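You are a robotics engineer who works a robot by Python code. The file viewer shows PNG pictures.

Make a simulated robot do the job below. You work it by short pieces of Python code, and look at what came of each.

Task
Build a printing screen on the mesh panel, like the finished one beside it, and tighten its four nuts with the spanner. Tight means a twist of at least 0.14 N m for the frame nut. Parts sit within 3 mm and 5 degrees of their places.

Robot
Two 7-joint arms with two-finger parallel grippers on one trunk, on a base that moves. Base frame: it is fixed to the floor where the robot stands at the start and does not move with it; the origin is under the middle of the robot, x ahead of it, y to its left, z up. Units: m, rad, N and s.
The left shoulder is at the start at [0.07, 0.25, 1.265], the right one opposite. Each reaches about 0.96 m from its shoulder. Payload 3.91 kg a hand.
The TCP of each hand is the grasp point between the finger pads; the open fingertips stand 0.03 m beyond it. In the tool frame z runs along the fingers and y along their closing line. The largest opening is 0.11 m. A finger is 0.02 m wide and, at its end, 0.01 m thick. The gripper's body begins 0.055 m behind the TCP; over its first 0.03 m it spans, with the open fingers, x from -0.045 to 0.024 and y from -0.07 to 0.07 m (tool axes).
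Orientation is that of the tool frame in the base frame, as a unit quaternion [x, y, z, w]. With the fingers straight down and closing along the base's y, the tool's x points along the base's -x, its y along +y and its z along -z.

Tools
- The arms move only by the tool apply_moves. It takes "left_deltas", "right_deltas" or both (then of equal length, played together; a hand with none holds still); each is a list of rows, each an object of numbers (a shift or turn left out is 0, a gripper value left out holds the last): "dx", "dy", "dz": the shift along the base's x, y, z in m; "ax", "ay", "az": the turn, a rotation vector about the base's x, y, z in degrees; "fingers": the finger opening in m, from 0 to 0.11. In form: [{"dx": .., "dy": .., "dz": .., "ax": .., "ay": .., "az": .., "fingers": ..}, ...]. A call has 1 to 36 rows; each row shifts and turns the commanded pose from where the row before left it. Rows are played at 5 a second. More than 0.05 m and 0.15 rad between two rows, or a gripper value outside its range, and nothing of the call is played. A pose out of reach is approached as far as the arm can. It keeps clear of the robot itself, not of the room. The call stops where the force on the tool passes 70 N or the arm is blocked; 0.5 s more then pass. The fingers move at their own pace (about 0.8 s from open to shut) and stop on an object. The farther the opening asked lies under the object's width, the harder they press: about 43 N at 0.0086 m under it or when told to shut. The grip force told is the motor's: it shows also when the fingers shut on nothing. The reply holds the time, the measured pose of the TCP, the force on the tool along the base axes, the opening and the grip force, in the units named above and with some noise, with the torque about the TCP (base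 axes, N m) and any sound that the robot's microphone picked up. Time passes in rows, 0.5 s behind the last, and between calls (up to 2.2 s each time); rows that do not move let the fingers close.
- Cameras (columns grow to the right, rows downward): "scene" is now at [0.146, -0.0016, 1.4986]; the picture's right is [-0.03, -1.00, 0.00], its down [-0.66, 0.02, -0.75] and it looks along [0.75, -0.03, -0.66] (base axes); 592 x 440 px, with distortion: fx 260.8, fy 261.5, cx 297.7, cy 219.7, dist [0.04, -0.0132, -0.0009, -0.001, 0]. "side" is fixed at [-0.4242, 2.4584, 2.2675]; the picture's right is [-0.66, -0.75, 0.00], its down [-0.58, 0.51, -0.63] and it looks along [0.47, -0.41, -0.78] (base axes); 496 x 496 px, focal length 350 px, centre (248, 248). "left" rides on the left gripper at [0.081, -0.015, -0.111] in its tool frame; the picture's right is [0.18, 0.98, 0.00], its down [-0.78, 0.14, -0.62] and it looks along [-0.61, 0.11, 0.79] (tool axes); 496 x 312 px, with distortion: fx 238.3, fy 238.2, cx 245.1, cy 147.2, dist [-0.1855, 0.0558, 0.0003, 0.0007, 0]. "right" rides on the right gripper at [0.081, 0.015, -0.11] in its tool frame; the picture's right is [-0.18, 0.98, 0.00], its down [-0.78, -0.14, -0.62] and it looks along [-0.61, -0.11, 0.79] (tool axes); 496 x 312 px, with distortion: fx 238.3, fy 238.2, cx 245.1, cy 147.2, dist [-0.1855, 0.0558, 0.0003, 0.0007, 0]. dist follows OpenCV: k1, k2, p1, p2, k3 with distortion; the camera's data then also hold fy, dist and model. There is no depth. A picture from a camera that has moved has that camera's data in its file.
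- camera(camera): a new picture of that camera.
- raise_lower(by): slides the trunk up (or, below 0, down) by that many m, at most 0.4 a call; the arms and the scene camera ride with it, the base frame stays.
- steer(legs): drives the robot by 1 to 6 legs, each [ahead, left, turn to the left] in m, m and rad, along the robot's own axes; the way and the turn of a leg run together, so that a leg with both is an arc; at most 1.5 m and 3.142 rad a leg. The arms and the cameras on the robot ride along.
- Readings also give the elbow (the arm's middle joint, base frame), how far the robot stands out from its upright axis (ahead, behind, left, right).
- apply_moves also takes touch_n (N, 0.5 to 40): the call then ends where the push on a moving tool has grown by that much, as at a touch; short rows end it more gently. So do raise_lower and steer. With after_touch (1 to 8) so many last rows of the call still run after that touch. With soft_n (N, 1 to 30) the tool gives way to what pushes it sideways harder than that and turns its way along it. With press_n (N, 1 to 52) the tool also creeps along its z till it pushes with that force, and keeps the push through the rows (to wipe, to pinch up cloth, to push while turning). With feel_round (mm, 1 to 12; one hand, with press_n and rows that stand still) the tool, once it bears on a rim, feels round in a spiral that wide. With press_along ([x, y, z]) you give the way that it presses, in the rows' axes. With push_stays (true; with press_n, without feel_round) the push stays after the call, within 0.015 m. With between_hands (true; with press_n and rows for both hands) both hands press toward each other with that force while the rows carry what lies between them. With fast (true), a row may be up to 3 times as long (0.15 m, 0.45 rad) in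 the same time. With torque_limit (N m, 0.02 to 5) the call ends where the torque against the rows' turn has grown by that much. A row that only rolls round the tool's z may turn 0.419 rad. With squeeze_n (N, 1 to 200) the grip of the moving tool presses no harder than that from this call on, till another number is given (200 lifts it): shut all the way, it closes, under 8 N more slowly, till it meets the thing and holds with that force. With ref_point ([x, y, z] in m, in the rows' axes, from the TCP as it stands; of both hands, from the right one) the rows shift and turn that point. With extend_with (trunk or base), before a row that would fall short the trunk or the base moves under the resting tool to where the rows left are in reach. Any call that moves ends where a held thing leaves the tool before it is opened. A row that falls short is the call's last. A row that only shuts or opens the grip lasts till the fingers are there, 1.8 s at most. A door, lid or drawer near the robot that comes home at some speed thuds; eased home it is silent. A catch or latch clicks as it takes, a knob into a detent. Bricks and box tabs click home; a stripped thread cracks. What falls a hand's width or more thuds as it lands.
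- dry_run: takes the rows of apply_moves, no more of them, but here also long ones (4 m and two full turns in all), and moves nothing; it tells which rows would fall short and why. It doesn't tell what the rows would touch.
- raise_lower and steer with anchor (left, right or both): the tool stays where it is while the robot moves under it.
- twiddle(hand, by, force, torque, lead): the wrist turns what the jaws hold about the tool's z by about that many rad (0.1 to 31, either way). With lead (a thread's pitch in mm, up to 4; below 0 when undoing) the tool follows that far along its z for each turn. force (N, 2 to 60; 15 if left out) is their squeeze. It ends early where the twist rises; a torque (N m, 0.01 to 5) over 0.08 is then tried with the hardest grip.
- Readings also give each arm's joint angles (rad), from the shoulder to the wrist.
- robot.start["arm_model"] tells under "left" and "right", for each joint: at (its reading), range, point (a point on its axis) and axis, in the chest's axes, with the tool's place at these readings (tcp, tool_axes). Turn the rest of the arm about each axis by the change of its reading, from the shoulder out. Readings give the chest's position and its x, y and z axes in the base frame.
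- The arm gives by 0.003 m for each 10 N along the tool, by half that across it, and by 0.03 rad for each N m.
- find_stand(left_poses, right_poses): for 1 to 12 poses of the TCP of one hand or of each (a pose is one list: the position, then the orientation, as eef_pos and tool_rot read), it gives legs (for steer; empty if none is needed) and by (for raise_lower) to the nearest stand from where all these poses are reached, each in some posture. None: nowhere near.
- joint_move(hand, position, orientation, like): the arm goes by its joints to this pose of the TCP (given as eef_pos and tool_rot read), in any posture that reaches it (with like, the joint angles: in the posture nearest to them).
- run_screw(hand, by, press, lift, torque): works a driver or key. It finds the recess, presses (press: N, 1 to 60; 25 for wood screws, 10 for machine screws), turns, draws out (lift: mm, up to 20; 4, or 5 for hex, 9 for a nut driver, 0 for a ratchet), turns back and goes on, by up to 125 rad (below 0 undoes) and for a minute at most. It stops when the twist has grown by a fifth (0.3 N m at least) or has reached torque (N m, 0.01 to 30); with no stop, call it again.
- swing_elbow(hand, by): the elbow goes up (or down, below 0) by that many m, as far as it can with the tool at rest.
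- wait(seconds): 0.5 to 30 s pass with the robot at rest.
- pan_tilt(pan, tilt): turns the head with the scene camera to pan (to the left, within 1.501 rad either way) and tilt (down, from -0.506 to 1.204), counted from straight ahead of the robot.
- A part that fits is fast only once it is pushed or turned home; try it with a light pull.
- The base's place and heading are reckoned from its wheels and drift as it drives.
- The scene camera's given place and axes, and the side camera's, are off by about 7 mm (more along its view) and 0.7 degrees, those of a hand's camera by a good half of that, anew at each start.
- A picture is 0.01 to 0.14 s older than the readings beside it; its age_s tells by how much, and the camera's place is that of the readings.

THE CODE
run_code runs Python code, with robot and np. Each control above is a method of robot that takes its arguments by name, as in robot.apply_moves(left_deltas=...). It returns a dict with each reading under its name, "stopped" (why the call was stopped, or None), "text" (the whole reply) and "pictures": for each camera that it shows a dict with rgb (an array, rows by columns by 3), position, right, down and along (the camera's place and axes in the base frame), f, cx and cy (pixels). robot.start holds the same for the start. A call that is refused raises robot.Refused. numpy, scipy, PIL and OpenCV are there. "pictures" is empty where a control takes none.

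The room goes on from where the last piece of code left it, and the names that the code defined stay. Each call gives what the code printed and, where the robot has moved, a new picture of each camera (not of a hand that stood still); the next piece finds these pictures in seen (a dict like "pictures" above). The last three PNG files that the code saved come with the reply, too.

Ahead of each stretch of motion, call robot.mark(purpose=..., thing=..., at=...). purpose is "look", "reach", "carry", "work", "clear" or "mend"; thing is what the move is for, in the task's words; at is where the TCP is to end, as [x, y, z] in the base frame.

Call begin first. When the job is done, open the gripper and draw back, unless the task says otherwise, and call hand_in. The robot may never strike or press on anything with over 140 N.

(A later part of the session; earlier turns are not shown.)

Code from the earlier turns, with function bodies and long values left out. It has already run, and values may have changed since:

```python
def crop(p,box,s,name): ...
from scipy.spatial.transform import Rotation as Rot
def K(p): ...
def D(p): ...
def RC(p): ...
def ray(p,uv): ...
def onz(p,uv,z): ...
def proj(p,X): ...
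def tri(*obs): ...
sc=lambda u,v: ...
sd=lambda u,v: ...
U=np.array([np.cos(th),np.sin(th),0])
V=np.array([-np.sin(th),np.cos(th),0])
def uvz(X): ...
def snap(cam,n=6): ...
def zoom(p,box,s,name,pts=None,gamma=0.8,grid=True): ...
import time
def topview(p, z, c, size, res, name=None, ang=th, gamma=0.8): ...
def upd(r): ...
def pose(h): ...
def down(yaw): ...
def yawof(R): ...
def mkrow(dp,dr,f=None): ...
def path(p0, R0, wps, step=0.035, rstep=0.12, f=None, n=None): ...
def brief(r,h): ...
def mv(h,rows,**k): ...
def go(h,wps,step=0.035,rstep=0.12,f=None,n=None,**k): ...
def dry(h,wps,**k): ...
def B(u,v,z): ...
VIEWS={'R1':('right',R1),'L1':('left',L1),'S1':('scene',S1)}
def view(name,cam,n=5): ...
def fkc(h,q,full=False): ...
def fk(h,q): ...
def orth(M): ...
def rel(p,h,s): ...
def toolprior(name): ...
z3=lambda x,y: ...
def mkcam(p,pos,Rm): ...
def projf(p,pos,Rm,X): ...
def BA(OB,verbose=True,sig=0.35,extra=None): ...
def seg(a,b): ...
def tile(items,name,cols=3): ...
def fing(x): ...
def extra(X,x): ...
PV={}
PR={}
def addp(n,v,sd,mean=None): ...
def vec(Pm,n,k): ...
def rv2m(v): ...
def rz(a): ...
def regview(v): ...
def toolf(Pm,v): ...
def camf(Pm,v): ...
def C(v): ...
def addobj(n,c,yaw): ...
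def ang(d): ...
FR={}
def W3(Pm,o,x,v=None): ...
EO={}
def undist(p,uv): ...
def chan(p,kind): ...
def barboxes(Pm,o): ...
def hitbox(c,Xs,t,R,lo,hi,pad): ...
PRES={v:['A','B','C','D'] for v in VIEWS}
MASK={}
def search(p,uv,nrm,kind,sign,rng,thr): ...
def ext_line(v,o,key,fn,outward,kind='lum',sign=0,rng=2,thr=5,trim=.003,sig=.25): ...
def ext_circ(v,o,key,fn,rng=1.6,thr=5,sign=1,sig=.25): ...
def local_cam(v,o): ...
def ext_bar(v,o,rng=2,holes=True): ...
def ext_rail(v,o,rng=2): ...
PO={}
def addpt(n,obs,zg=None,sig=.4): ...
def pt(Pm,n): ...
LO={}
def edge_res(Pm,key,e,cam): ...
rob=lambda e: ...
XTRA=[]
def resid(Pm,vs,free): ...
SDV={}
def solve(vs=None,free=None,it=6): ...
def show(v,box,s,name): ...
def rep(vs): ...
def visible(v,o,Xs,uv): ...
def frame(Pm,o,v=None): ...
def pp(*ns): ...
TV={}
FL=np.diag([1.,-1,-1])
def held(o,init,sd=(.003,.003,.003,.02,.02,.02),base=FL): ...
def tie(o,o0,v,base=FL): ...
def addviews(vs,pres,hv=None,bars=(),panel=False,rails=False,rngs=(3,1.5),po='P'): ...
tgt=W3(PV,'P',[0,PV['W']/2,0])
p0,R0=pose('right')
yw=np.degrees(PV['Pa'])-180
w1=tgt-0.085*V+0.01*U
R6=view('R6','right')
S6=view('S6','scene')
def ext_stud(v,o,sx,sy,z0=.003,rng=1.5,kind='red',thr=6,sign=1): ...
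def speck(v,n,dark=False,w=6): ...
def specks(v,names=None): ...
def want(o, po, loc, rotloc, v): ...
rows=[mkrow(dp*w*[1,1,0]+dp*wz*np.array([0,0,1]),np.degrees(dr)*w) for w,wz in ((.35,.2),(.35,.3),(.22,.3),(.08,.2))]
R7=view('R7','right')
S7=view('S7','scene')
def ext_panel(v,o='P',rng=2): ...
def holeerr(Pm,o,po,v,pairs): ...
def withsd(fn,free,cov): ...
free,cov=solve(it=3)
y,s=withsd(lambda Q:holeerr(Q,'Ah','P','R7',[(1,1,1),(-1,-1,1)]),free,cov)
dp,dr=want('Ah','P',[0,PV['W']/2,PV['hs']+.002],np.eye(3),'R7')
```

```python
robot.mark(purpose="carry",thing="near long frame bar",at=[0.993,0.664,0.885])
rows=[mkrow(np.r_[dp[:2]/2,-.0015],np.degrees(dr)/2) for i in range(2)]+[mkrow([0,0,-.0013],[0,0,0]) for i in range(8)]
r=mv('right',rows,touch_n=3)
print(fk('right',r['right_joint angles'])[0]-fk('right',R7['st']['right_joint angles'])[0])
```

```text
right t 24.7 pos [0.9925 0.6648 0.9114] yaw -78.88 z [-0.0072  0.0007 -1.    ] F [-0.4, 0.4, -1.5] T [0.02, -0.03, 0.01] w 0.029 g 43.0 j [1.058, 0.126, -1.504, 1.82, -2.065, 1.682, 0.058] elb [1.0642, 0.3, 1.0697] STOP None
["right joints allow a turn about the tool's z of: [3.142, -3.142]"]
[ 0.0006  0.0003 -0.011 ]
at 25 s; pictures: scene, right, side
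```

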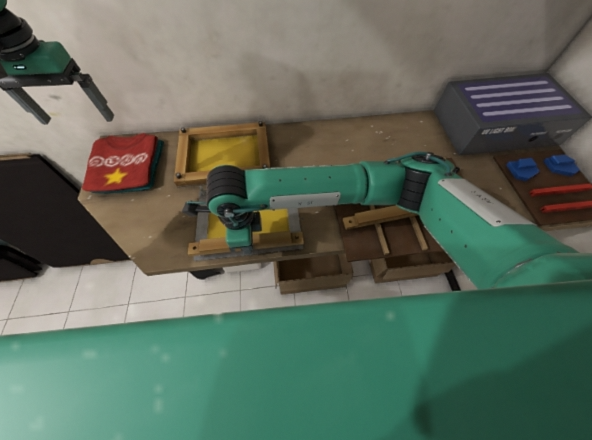

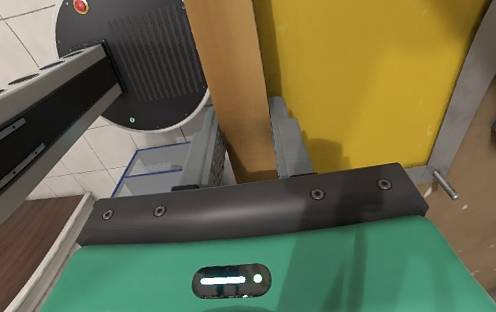

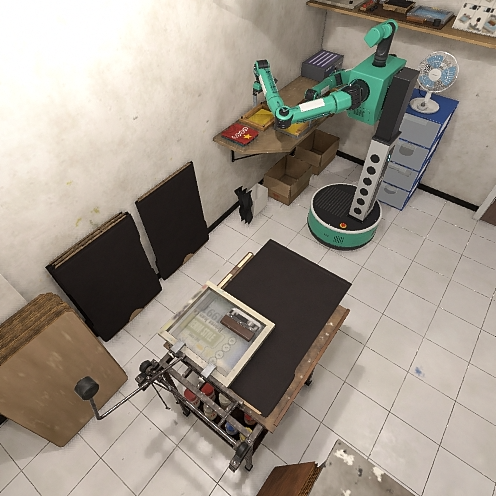

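```python
r=mv('right',[mkrow([0,0,-z],[0,0,0]) for z in (.004,.004,.004,.004,.004,.003,.002,.001)],touch_n=4)
R8=view('R8','right');S8=view('S8','scene')
zoom(R8,(160,0,496,220),4,'a.png');zoom(S8,(170,180,330,280),8,'b.png')
```

```text
right t 26.7 pos [0.9934 0.6634 0.8855] yaw -78.88 z [-0.0059  0.0023 -1.    ] F [0.6, -0.2, -1.1] T [0.03, 0.0, 0.02] w 0.029 g 42.7 j [1.03, 0.134, -1.538, 1.791, -2.1, 1.639, 0.037] elb [1.0614, 0.2971, 1.0605] STOP None
["right joints allow a turn about the tool's z of: [3.316, -3.142]"]
at 27 s; pictures: scene, right, side, a.png, b.png
```

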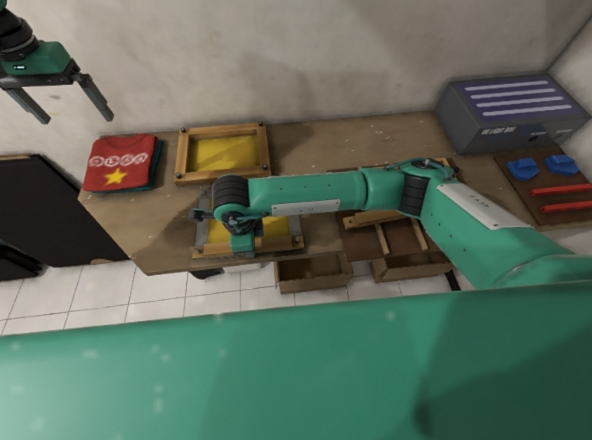

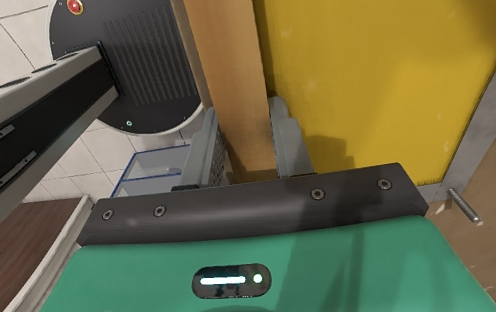

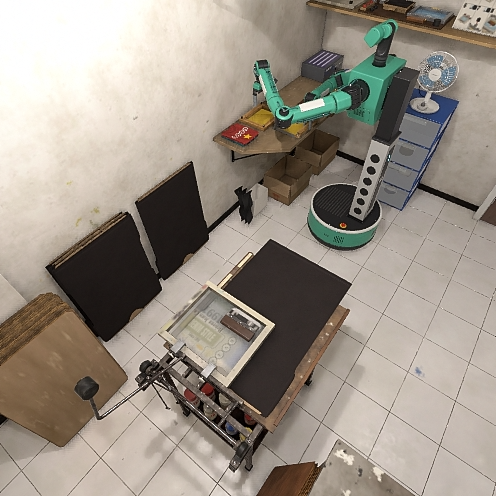

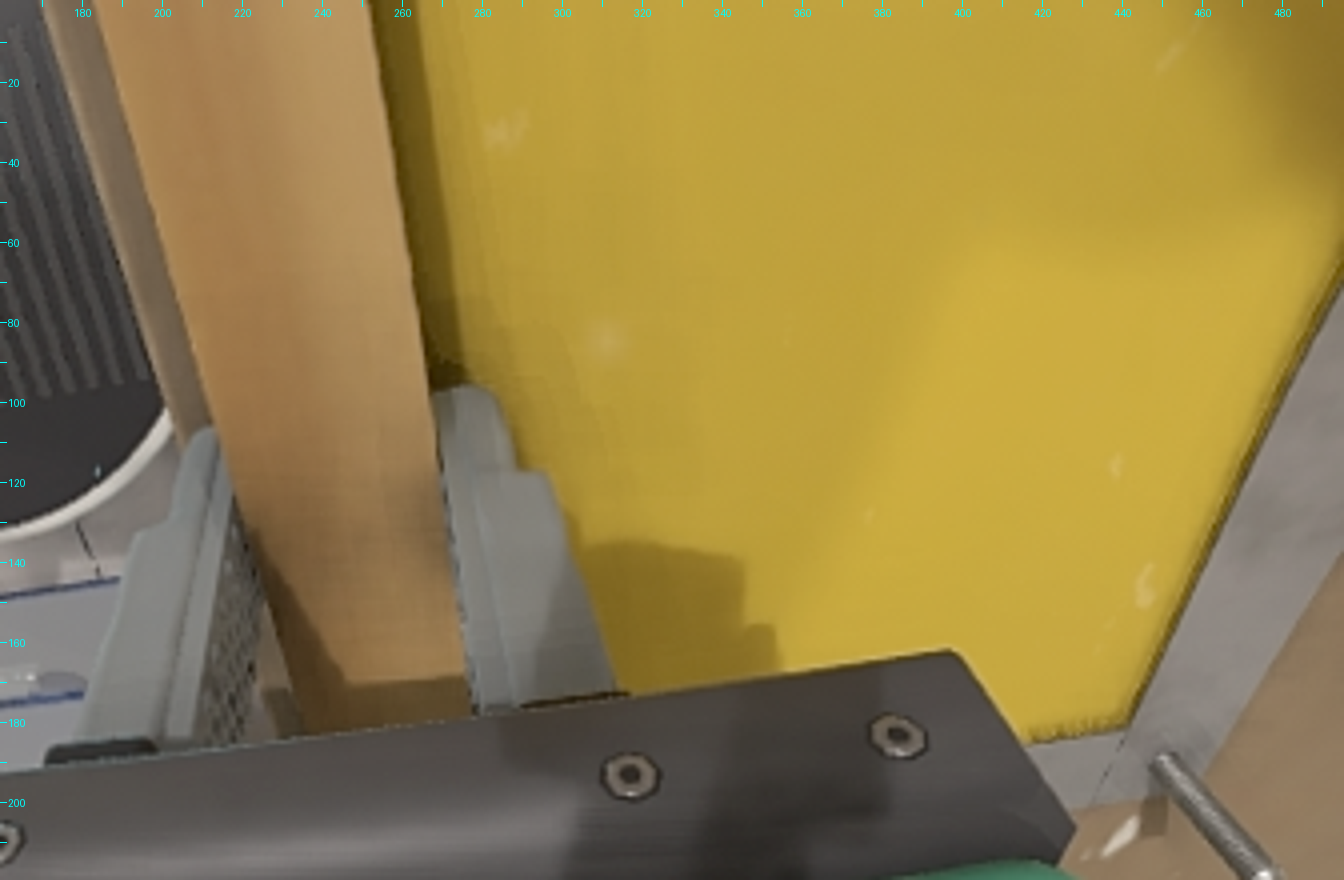

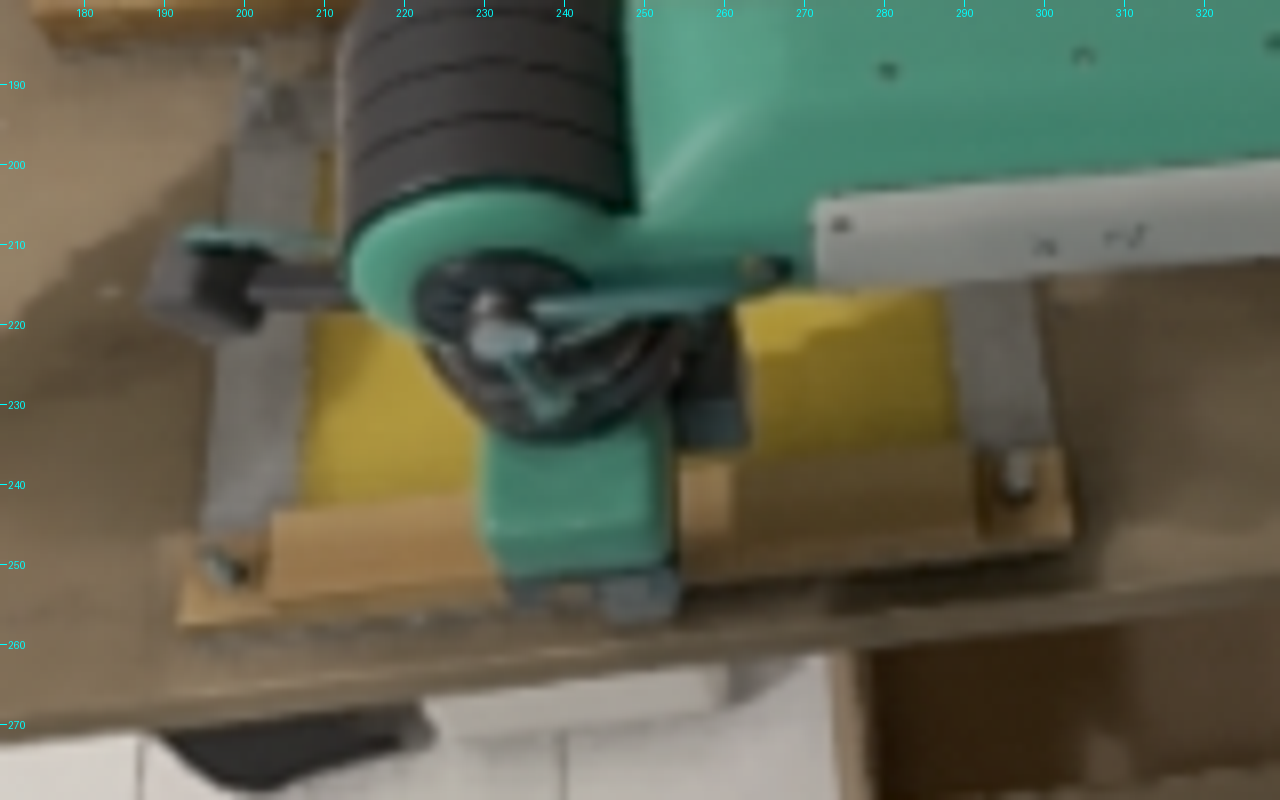

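```python
p0,R0=pose('right')
robot.mark(purpose="clear",thing="near long frame bar",at=list(p0+[0,0,.06]))
r=mv('right',[{'fingers':0.055},{'dz':0.02},{'dz':0.035,'dx':0.005,'dy':-0.008}])
cD=W3(PV,'D',[0,0,0]);yD=np.degrees(PV['Da'])-180
robot.mark(purpose="reach",thing="short frame bar",at=[cD[0],cD[1],0.9035])
r=go('right',[(B(1.205,0.19,0.99),down(yD))],step=0.045)
R9=view('R9','right');S9=view('S9','scene')
r=go('right',[((cD[0],cD[1],0.985),down(yD))],step=0.04)
R10=view('R10','right');S10=view('S10','scene')
zoom(R9,(100,0,420,200),5,'a.png');zoom(R10,(0,0,400,220),4,'b.png');zoom(S10,(170,150,400,280),6,'c.png')
```

```text
right t 28.0 pos [0.9972 0.6538 0.944 ] yaw -78.88 z [-0.0059  0.0023 -1.    ] F [0.0, 0.0, -0.1] T [0.0, -0.02, 0.01] w 0.0548 g 0.0 j [1.089, 0.147, -1.459, 1.873, -2.016, 1.733, 0.072] elb [1.0699, 0.2924, 1.0834] STOP None
["right joints allow a turn about the tool's z of: [3.142, -3.142]"]
right t 30.0 pos [1.1484 0.4208 0.9897] yaw -77.66 z [-0.0035 -0.0075 -1.    ] F [0.6, -0.9, -1.0] T [0.0, 0.05, 0.01] w 0.0548 g 0.0 j [1.18, 0.75, -1.314, 1.965, -1.841, 1.665, -0.445] elb [1.0418, 0.0661, 1.1564] STOP None
["right joints allow a turn about the tool's z of: [3.491, -2.618]"]
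right t 32.5 pos [1.2569 0.2777 0.9841] yaw -78.14 z [ 0.0038  0.0047 -1.    ] F [0.2, -0.3, -0.3] T [0.0, 0.03, 0.0] w 0.0548 g 0.0 j [1.183, 0.941, -1.264, 1.684, -1.796, 1.578, -0.895] elb [1.0014, 0.0042, 1.177] STOP None
["right joints allow a turn about the tool's z of: [4.014, -2.094]"]
at 32 s; pictures: scene, right, side, a.png, b.png, c.png
```

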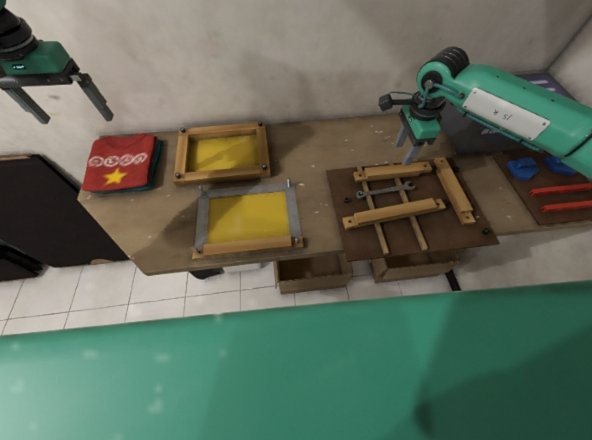

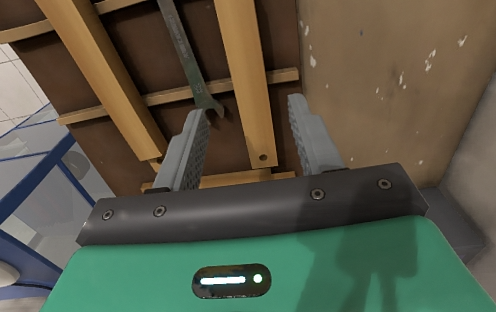

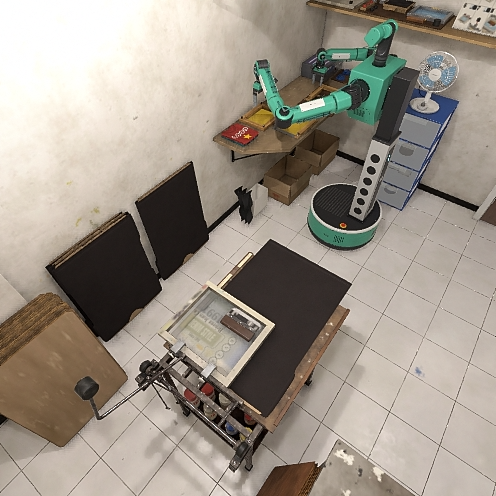

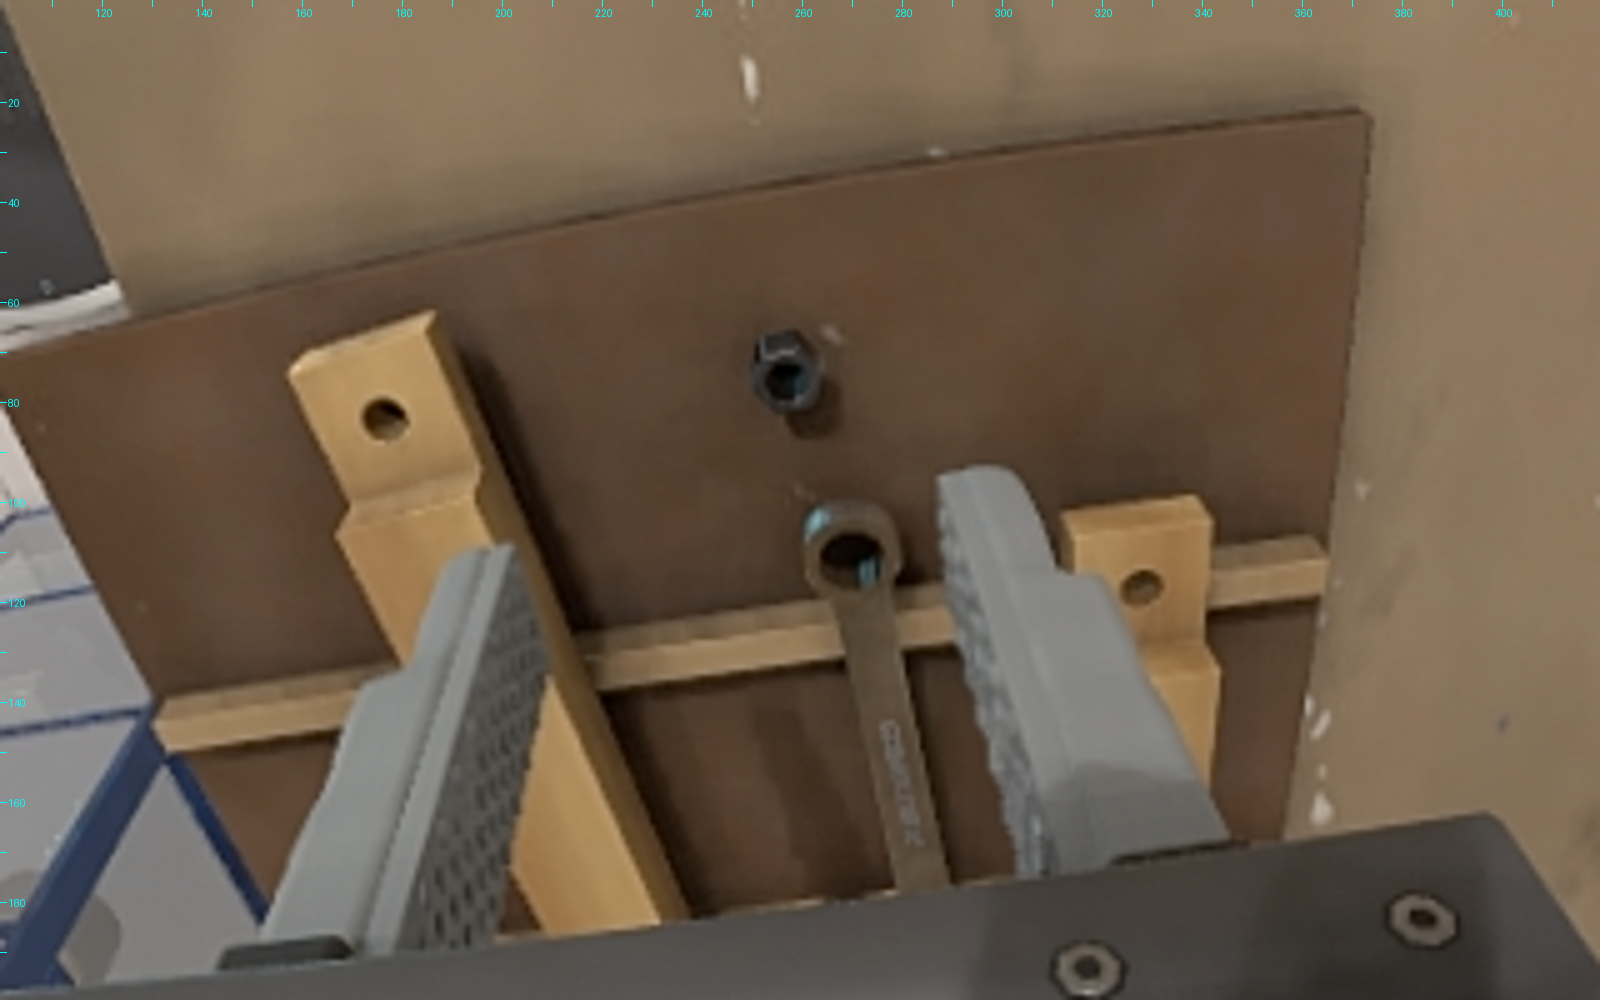

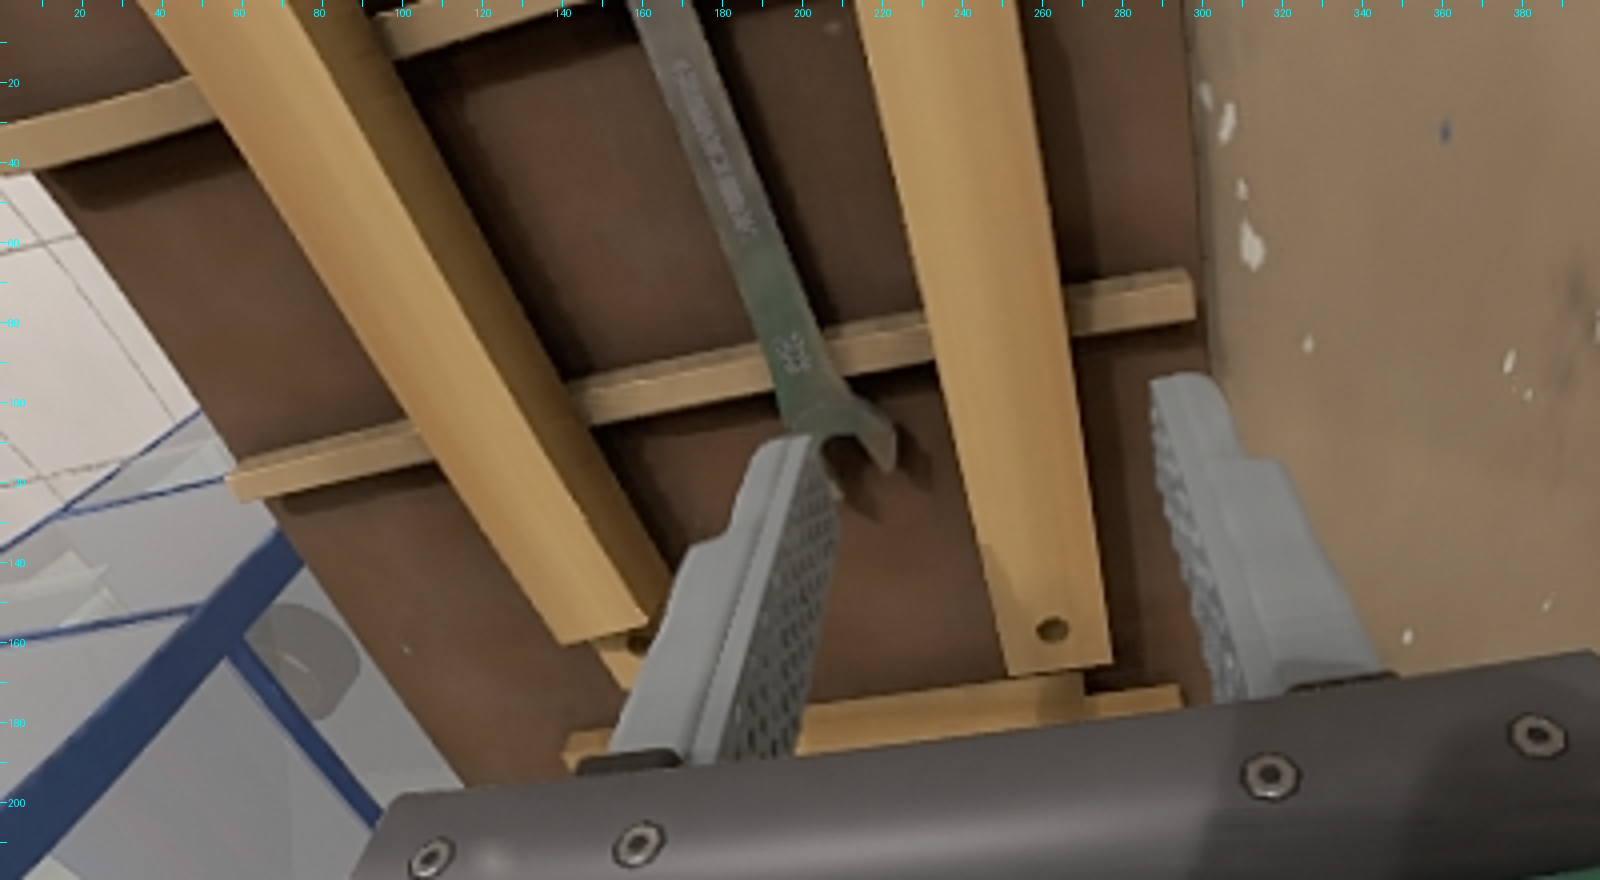

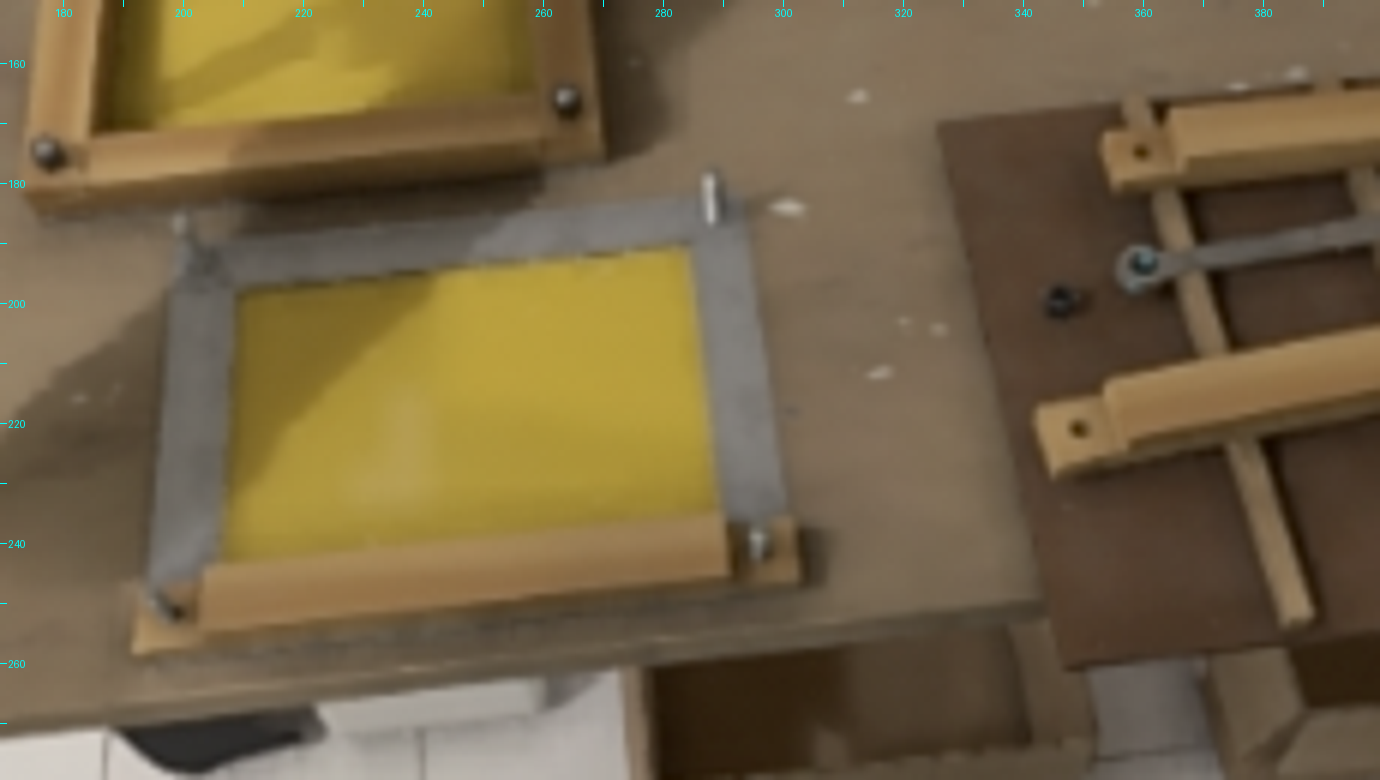

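```python
class Trk(dict):
    def __init__(s,*a): super().__init__(*a);s.used=set()
    def __getitem__(s,k): s.used.add(k);return dict.__getitem__(s,k)
    def get(s,k,d=None):
        if k in s: return s[k]
        return d
def viewblock(v):
    es=[(k,e) for k,e in EO.items() if k[0]==v];ps=[(n,d['obs'][v],d['sig']) for n,d in PO.items() if v in d['obs']];ls=[(k[1],)+x for k,x in LO.items() if k[0]==v]
    p=VIEWS[v][1];f=p['f']
    def fn(Pm):
        c,Rm=camf(Pm,v);out=[np.zeros(0)];fr={}
        for k,e in es:
            if k[1] not in fr: fr[k[1]]=frame(Pm,k[1],v)
            t,R=fr[k[1]]
            if e['t']=='l':
                a,b=(t+np.array(e['fn'](Pm))@R.T-c)@Rm;n=np.array([a[1]*b[2]-a[2]*b[1],a[2]*b[0]-a[0]*b[2],a[0]*b[1]-a[1]*b[0]]);r_=e['n']@n/np.hypot(n[0],n[1])*f
            else:
                cc,rr=e['fn'](Pm);cl=(c-t)@R;d=e['n']@Rm.T@R;kk=(cc[2]-cl[2])/d[:,2];q=cl+d*kk[:,None]-cc;r_=(np.hypot(q[:,0],q[:,1])-rr)/kk*f
            out.append(rob(r_/e['sig'])*np.sqrt(min(1,6/len(r_))))
        if ps: out.append(rob((projf(p,c,Rm,np.array([pt(Pm,n) for n,_,_ in ps]))-np.array([u for _,u,_ in ps]))/np.array([s for _,_,s in ps])[:,None]).ravel())
        for o,g,uv,sg in ls: out.append(rob((projf(p,c,Rm,W3(Pm,o,[g(Pm)],v))[0]-uv)/sg))
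        return np.concatenate(out)
    return fn
def solve(it=4,quiet=False):
    free=list(PV);ix={n:i for i,n in enumerate(free)};N=len(free)
    blocks=[viewblock(v) for v in VIEWS if f'v{v}_0' in PV]+[lambda Q:fing(np.r_[vec(Q,'mright',6),vec(Q,'mleft',6)])]+[lambda Q,g=g:np.atleast_1d(np.array(g(Q),float)) for g in XTRA]
    mu=np.array([PR[n][0] for n in free]);sg=np.array([PR[n][1] for n in free])
    def cost(x):
        Q=dict(zip(free,x));return sum((b(Q)**2).sum() for b in blocks)+(((x-mu)/sg)**2).sum()
    x=np.array([PV[n] for n in free]);c0=cost(x)
    for k in range(it):
        H=np.diag(1/sg**2);g=(x-mu)/sg**2;Q=dict(zip(free,x))
        for b in blocks:
            T_=Trk(Q);r0=b(T_);ns=list(T_.used)
            if not len(r0): continue
            J=np.zeros((len(r0),len(ns)))
            for j,n in enumerate(ns):
                o=Q[n];Q[n]=o+1e-7;J[:,j]=(b(Q)-r0)/1e-7;Q[n]=o
            I=[ix[n] for n in ns];H[np.ix_(I,I)]+=J.T@J;g[I]+=J.T@r0
        dx=-np.linalg.solve(H,g)
        for a in (1,.5,.25,.1):
            c1=cost(x+a*dx)
            if c1<c0: break
        if c1>=c0: break
        x=x+a*dx;done=c0-c1<.3;c0=c1
        if done: break
    PV.update(zip(free,map(float,x)));cov=np.linalg.inv(H);SDV.update(zip(free,np.sqrt(np.diag(cov))))
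    if not quiet: print('cost %.0f'%c0)
    return free,cov
# bar A as placed; a fresh panel pose after each contact
def newpanel(n,old,sd=.002):
    addp(n+'x',PV[old+'x'],sd);addp(n+'y',PV[old+'y'],sd);addp(n+'a',PV[old+'a'],sd/.15)
PCUR={}
def placed(o,sx,sy,rot,flip=False):
    for k in 'xy': addp(o+k,0,.0004)
    addp(o+'a',0,.003)
    def fr(Pm,v):
        t,R=frame(Pm,PCUR[v]);return t+R@np.array([sx*Pm['L']/2+Pm[o+'x'],sy*Pm['W']/2+Pm[o+'y'],Pm['bh'] if flip else 0]),R@rz(np.radians(rot)+Pm[o+'a'])@(FL if flip else np.eye(3))
    FR[o]=fr
newpanel('P2','P');placed('Ap',0,1,0);PCUR['S10']='P2'
MASK['S10']=[]
t0=time.time()
addviews(['R9','R10'],['B','C','D'],None,['B','C','D'],False,True,(2.5,1.5));specks('R9');specks('R10')
addviews(['S10'],['Ap','B','C','D'],None,['Ap','B','C','D'],True,False,(1.5,),po='P2');specks('S10');solve()
print(time.time()-t0);pp('Px','Py','Pa','P2x','P2y','P2a','Apx','Apy','Apa');pp('L','W','zr','Dx','Dy','Da');pp(*[f'mright{i}' for i in range(6)])
def approach(o,v,zoff=.033,xoff=0,flipx=False):
    t,R=toolf(PV,v);tb,Rb=frame(PV,o);Rw=Rb@(rz(np.pi) if flipx else np.eye(3))@FL
    return tb+Rb@np.array([xoff,0,zoff])-t,Rot.from_matrix(Rw@R.T).as_rotvec()
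def ease(dp,dr,n,f=None,lead=True):
    # sideways part and turn come first, the descent eases out
    s=np.arange(n+1)/n;a=np.diff(np.sin(np.minimum(1,s*(1.6 if lead else 1))*np.pi/2));b=np.diff((1-np.cos(s*np.pi))/2*.5+s*.5)
    return [mkrow(dp*[x,x,y],np.degrees(dr)*x,f) for x,y in zip(a,b)]
dp,dr=approach('D','R10');print(dp,np.degrees(dr))
r=mv('right',ease(dp,dr,4,0.048))
R11=view('R11','right');S11=view('S11','scene')
addviews(['R11'],['B','C','D'],None,['B','C','D'],False,True,(3,1.5))
t,R=toolf(PV,'R11');tb,Rb=frame(PV,'D');print('bar in tool',(tb-t)@R*1e3,np.degrees(Rot.from_matrix(R.T@Rb@FL).as_rotvec()))
show('R11',(0,0,400,220),4,'a.png');zoom(S10,(420,145,510,255),12,'b.png')
```

```text
cost 726
cost 722
R9 [ 0.54 -0.42  0.2 ] [-0.   -0.02 -0.  ] B.side1:8:-0.02/0.09 B.end1:10:-0.10/0.08 B.hole1:24:0.06/0.15 B.side-1:44:-0.01/0.20 B.top-1:22:-0.11/0.05 D.end1:9:0.09/0.09 Q.r-1:31:0.01/0.10
R10 [-0.46  0.31 -0.05] [-0.02 -0.01 -0.03] B.side1:57:0.01/0.15 B.side-1:46:0.00/0.34 B.top-1:51:-0.11/0.11 C.side-1:22:0.00/0.13 D.side1:47:-0.01/0.10 D.side-1:45:0.10/0.12 D.end-1:9:0.10/0.19 D.hole-1:24:0.00/0.13 S.r-1:47:0.09/0.11
cost 822
S10 [-0.01 -0.06  0.04] [-0.01 -0.01 -0.03] Ap.side1:19:0.10/0.21 Ap.top1:71:-0.07/0.17 Ap.end1:9:-0.07/0.12 Ap.side-1:34:-0.08/0.17 Ap.end-1:9:-0.16/0.09 B.side1:62:-0.02/0.13 B.top1:71:-0.12/0.09 B.end1:10:0.06/0.14 B.side-1:71:-0.01/0.09 B.end-1:10:-0.06/0.04 C.side1:51:-0.10/0.07 C.end1:9:-1.11/0.23 C.side-1:51:0.11/0.08 C.top-1:51:0.50/0.27 C.end-1:9:0.12/0.11 D.side1:51:0.02/0.43 D.top1:51:-0.09/0.14 D.end1:9:0.12/0.10 D.side-1:47:-0.08/0.47 D.end-1:9:-0.20/0.09 P2.is1:47:-0.19/0.14 P2.os1:56:0.11/0.24 P2.il-1:71:-0.10/0.12 P2.is-1:47:-0.01/0.09 P2.ol-1:39:0.06/0.18 P2.os-1:58:0.03/0.20
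cost 835
7.167656421661377
{'Px': (1085.94, 0.4), 'Py': (685.03, 0.4), 'Pa': (101.506, 0.072), 'P2x': (1086.75, 0.53), 'P2y': (684.44, 0.47), 'P2a': (101.687, 0.139), 'Apx': (-0.42, 0.29), 'Apy': (-0.13, 0.3), 'Apa': (-0.078, 0.139)}
{'L': (249.73, 0.32), 'W': (189.52, 0.26), 'zr': (870.43, 0.49), 'Dx': (1258.13, 0.37), 'Dy': (281.56, 0.43), 'Da': (102.023, 0.079)}
{'mright0': (-1.09, 0.26), 'mright1': (-0.8, 0.17), 'mright2': (-0.06, 0.37), 'mright3': (3.15, 0.7), 'mright4': (0.48, 0.74), 'mright5': (-0.36, 1.08)}
[ 0.0016  0.0037 -0.0814] [-0.1912  0.1888  0.1625]
right t 33.8 pos [1.2571 0.2832 0.9025] yaw -77.66 z [ 0.  0. -1.] F [0.2, -0.6, -0.1] T [0.0, 0.01, 0.02] w 0.0483 g 0.0 j [1.077, 0.899, -1.311, 1.613, -1.878, 1.449, -0.918] elb [1.0033, 0.0134, 1.1435] STOP None
["right joints allow a turn about the tool's z of: [4.014, -2.094]"]
cost 863
cost 858
R11 [-0.53  0.57 -0.76] [0.01 0.01 0.01] B.side1:29:-0.00/0.08 B.side-1:49:-0.01/0.28 B.top-1:38:-0.13/0.14 D.side1:37:-0.01/0.09 D.side-1:35:0.07/0.14 Q.r-1:24:0.05/0.44 S.r-1:30:-0.04/0.14
bar in tool [-2.1351  1.6309 31.5569] [-0.0584 -0.0917  0.3522]
at 34 s; pictures: scene, right, side, a.png, b.png
```

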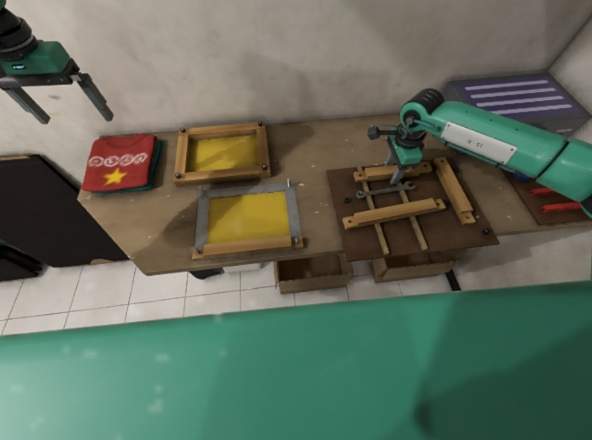

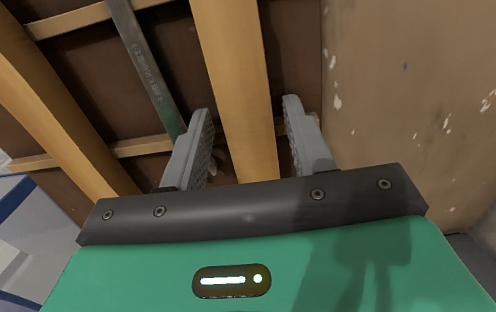

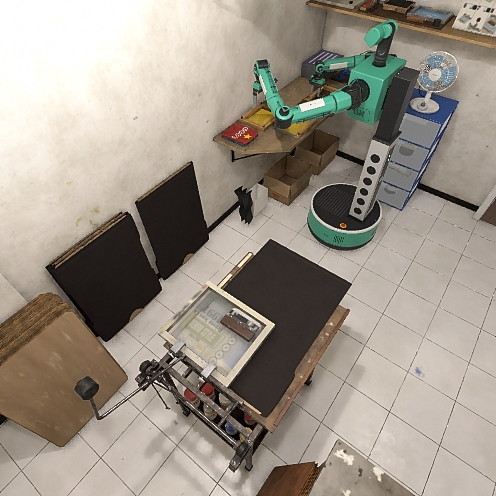

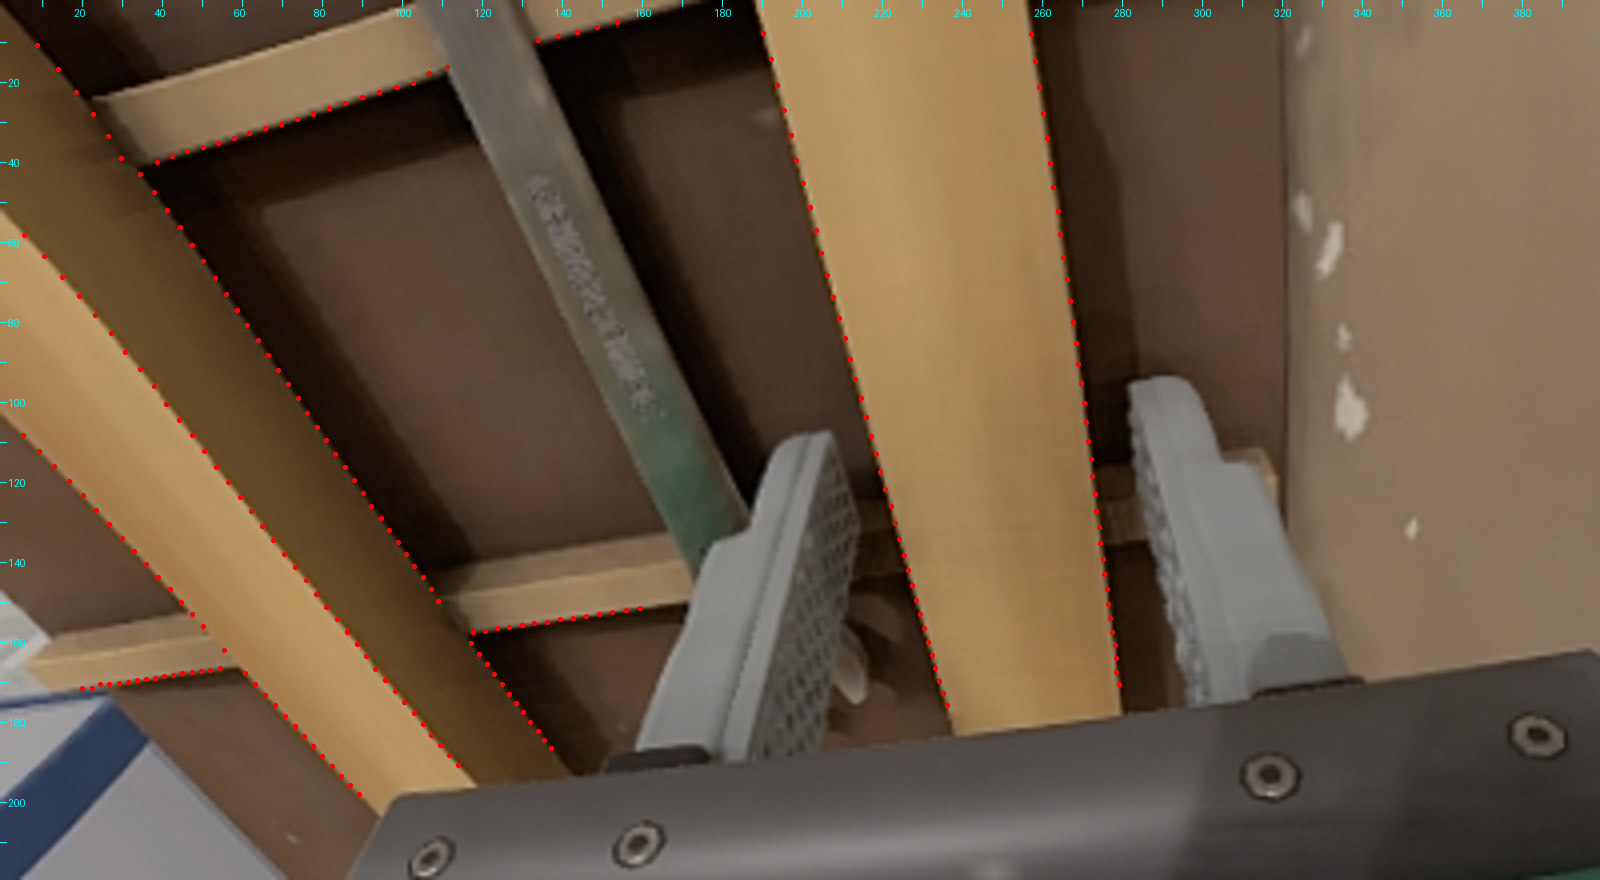

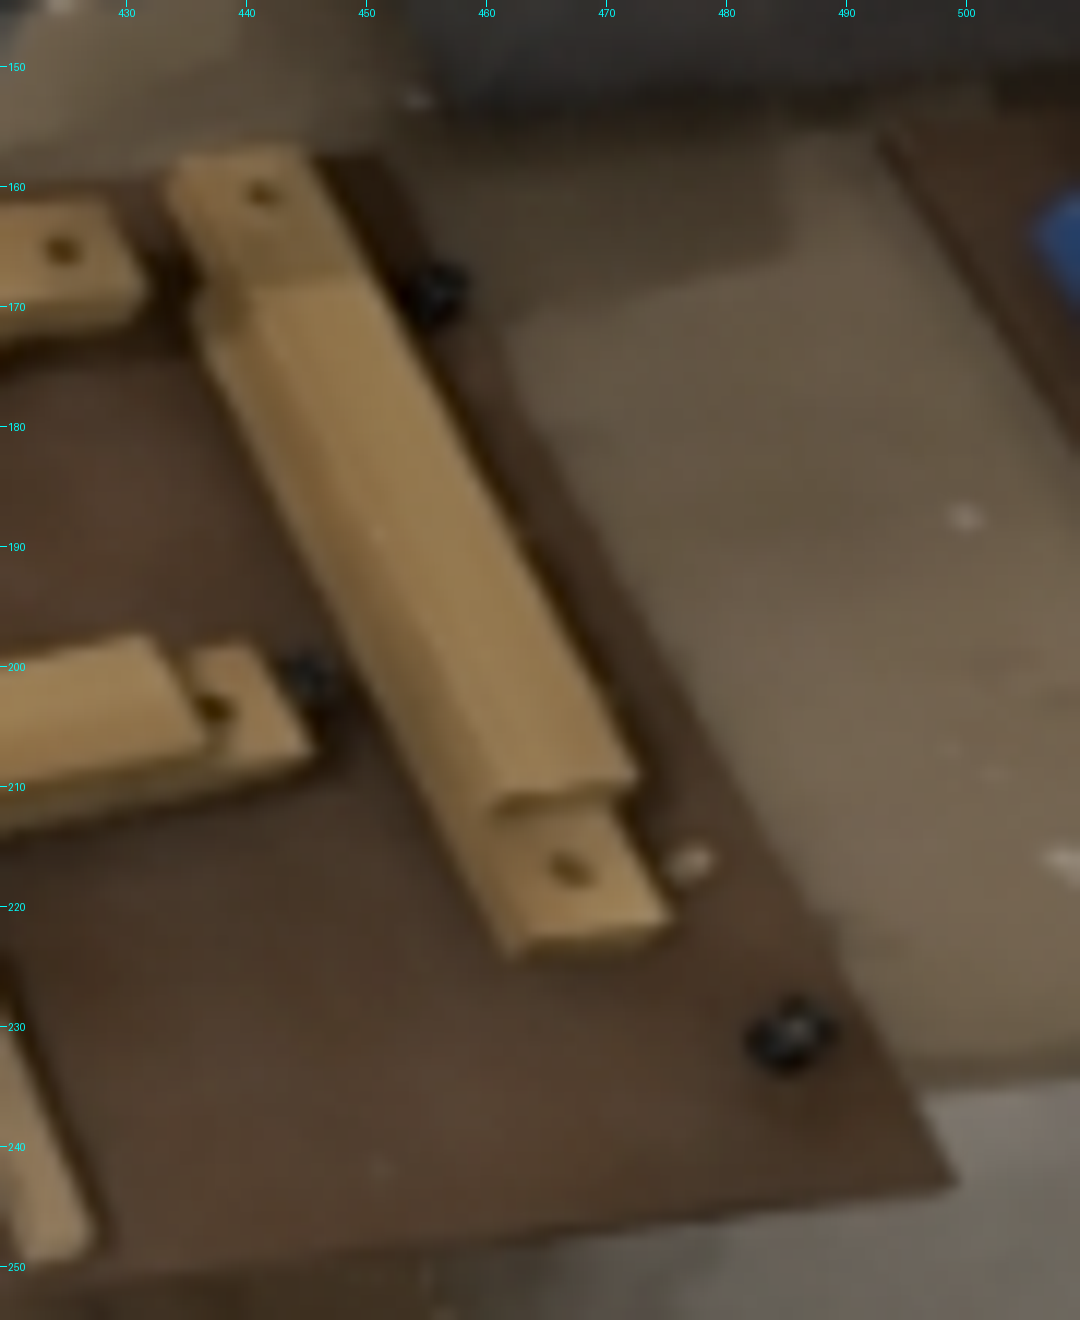

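```python
r=mv('right',[{'fingers':0.0}])
R12=view('R12','right')
held('Dh',[-.0021,0,.0316,0,0,0]);tie('Dh','D','R11')
addviews(['R12'],['B','C','Dh'],None,['B','Dh'],False,True,(1.5,));pp(*[f'hDh{i}' for i in range(6)])
from scipy.interpolate import PchipInterpolator
def spline(p0,R0,wps,vmax=.042,wmax=.13,f=None,nmin=3):
    # smooth path through way points (pos, rotvec from R0 in rad), eased at both ends
    Pts=np.array([np.r_[p0,0,0,0]]+[np.r_[w[0],w[1]] for w in wps])
    d=np.diff(Pts,axis=0);ln=np.maximum(np.linalg.norm(d[:,:3],axis=1)/vmax,np.linalg.norm(d[:,3:],axis=1)/wmax);s=np.r_[0,np.cumsum(ln)]
    g=PchipInterpolator(s,Pts)
    n=max(nmin,int(np.ceil(s[-1]+1)))
    while True:
        w=np.ones(n);w[0]=w[-1]=.5;ss=np.r_[0,np.cumsum(w)]/w.sum()*s[-1];Q=g(ss)
        Rs=Rot.from_rotvec(Q[:,3:]);dr=(Rs[1:]*Rs[:-1].inv()).as_rotvec();dp=np.diff(Q[:,:3],axis=0)
        if np.linalg.norm(dp,axis=1).max()<.049 and np.linalg.norm(dr,axis=1).max()<.148: break
        n+=1
    return [mkrow(a,np.degrees(b),f) for a,b in zip(dp,dr)]
zr_=lambda a:np.array([0,0,np.radians(a)])
tgt=W3(PV,'P2',[PV['L']/2,0,0]);p0,R0=pose('right');print(tgt)
w1=tgt-0.06*V;w1[2]=0.965
rows=spline(p0,R0,[(p0+[0,0,.04],zr_(0)),(p0+0.06*V-.01*U+[0,0,.07],zr_(-8)),(w1,zr_(-90.6))])
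print(len(rows),robot.dry_run(right_deltas=rows)['text'])
robot.mark(purpose="carry",thing="short frame bar",at=[tgt[0],tgt[1],0.886])
r=mv('right',rows)
R13=view('R13','right');S13=view('S13','scene')
zoom(R13,(0,0,496,230),3,'a.png');zoom(S13,(150,130,350,280),7,'b.png')
```

```text
right t 34.4 pos [1.2574 0.2836 0.9028] yaw -77.66 z [-0.0016  0.0013 -1.    ] F [-0.4, -0.6, 0.9] T [-0.01, 0.0, -0.01] w 0.0288 g 42.8 j [1.079, 0.897, -1.311, 1.609, -1.878, 1.45, -0.918] elb [1.0033, 0.0134, 1.1435] STOP None
["right joints allow a turn about the tool's z of: [4.014, -2.094]"]
cost 885
R12 [-0.29  0.38 -0.43] [ 0.    0.   -0.02] B.side1:30:-0.03/0.09 B.side-1:49:0.04/0.32 B.top-1:38:-0.10/0.13 Dh.side1:29:0.00/0.30 Dh.side-1:19:0.01/0.23 Q.r-1:24:0.01/0.37 S.r-1:34:0.01/0.14
{'hDh0': (-2.13, 0.32), 'hDh1': (0.15, 0.14), 'hDh2': (31.58, 0.47), 'hDh3': (0.18, 2.92), 'hDh4': (-2.19, 2.17), 'hDh5': (3.48, 1.4)}
[1.0613 0.8068 0.8521]
16 every row is in reach
right t 38.1 pos [1.0719 0.7485 0.9656] yaw -168.07 z [-0.0018 -0.0022 -1.    ] F [-0.1, 0.2, 0.2] T [0.02, 0.0, -0.05] w 0.0288 g 42.9 j [1.122, -0.075, -1.337, 1.452, -2.059, 1.759, 1.393] elb [1.0624, 0.3804, 1.1003] STOP None
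["right joints allow a turn about the tool's z of: [1.745, -4.363]"]
at 38 s; pictures: scene, right, side, a.png, b.png
```

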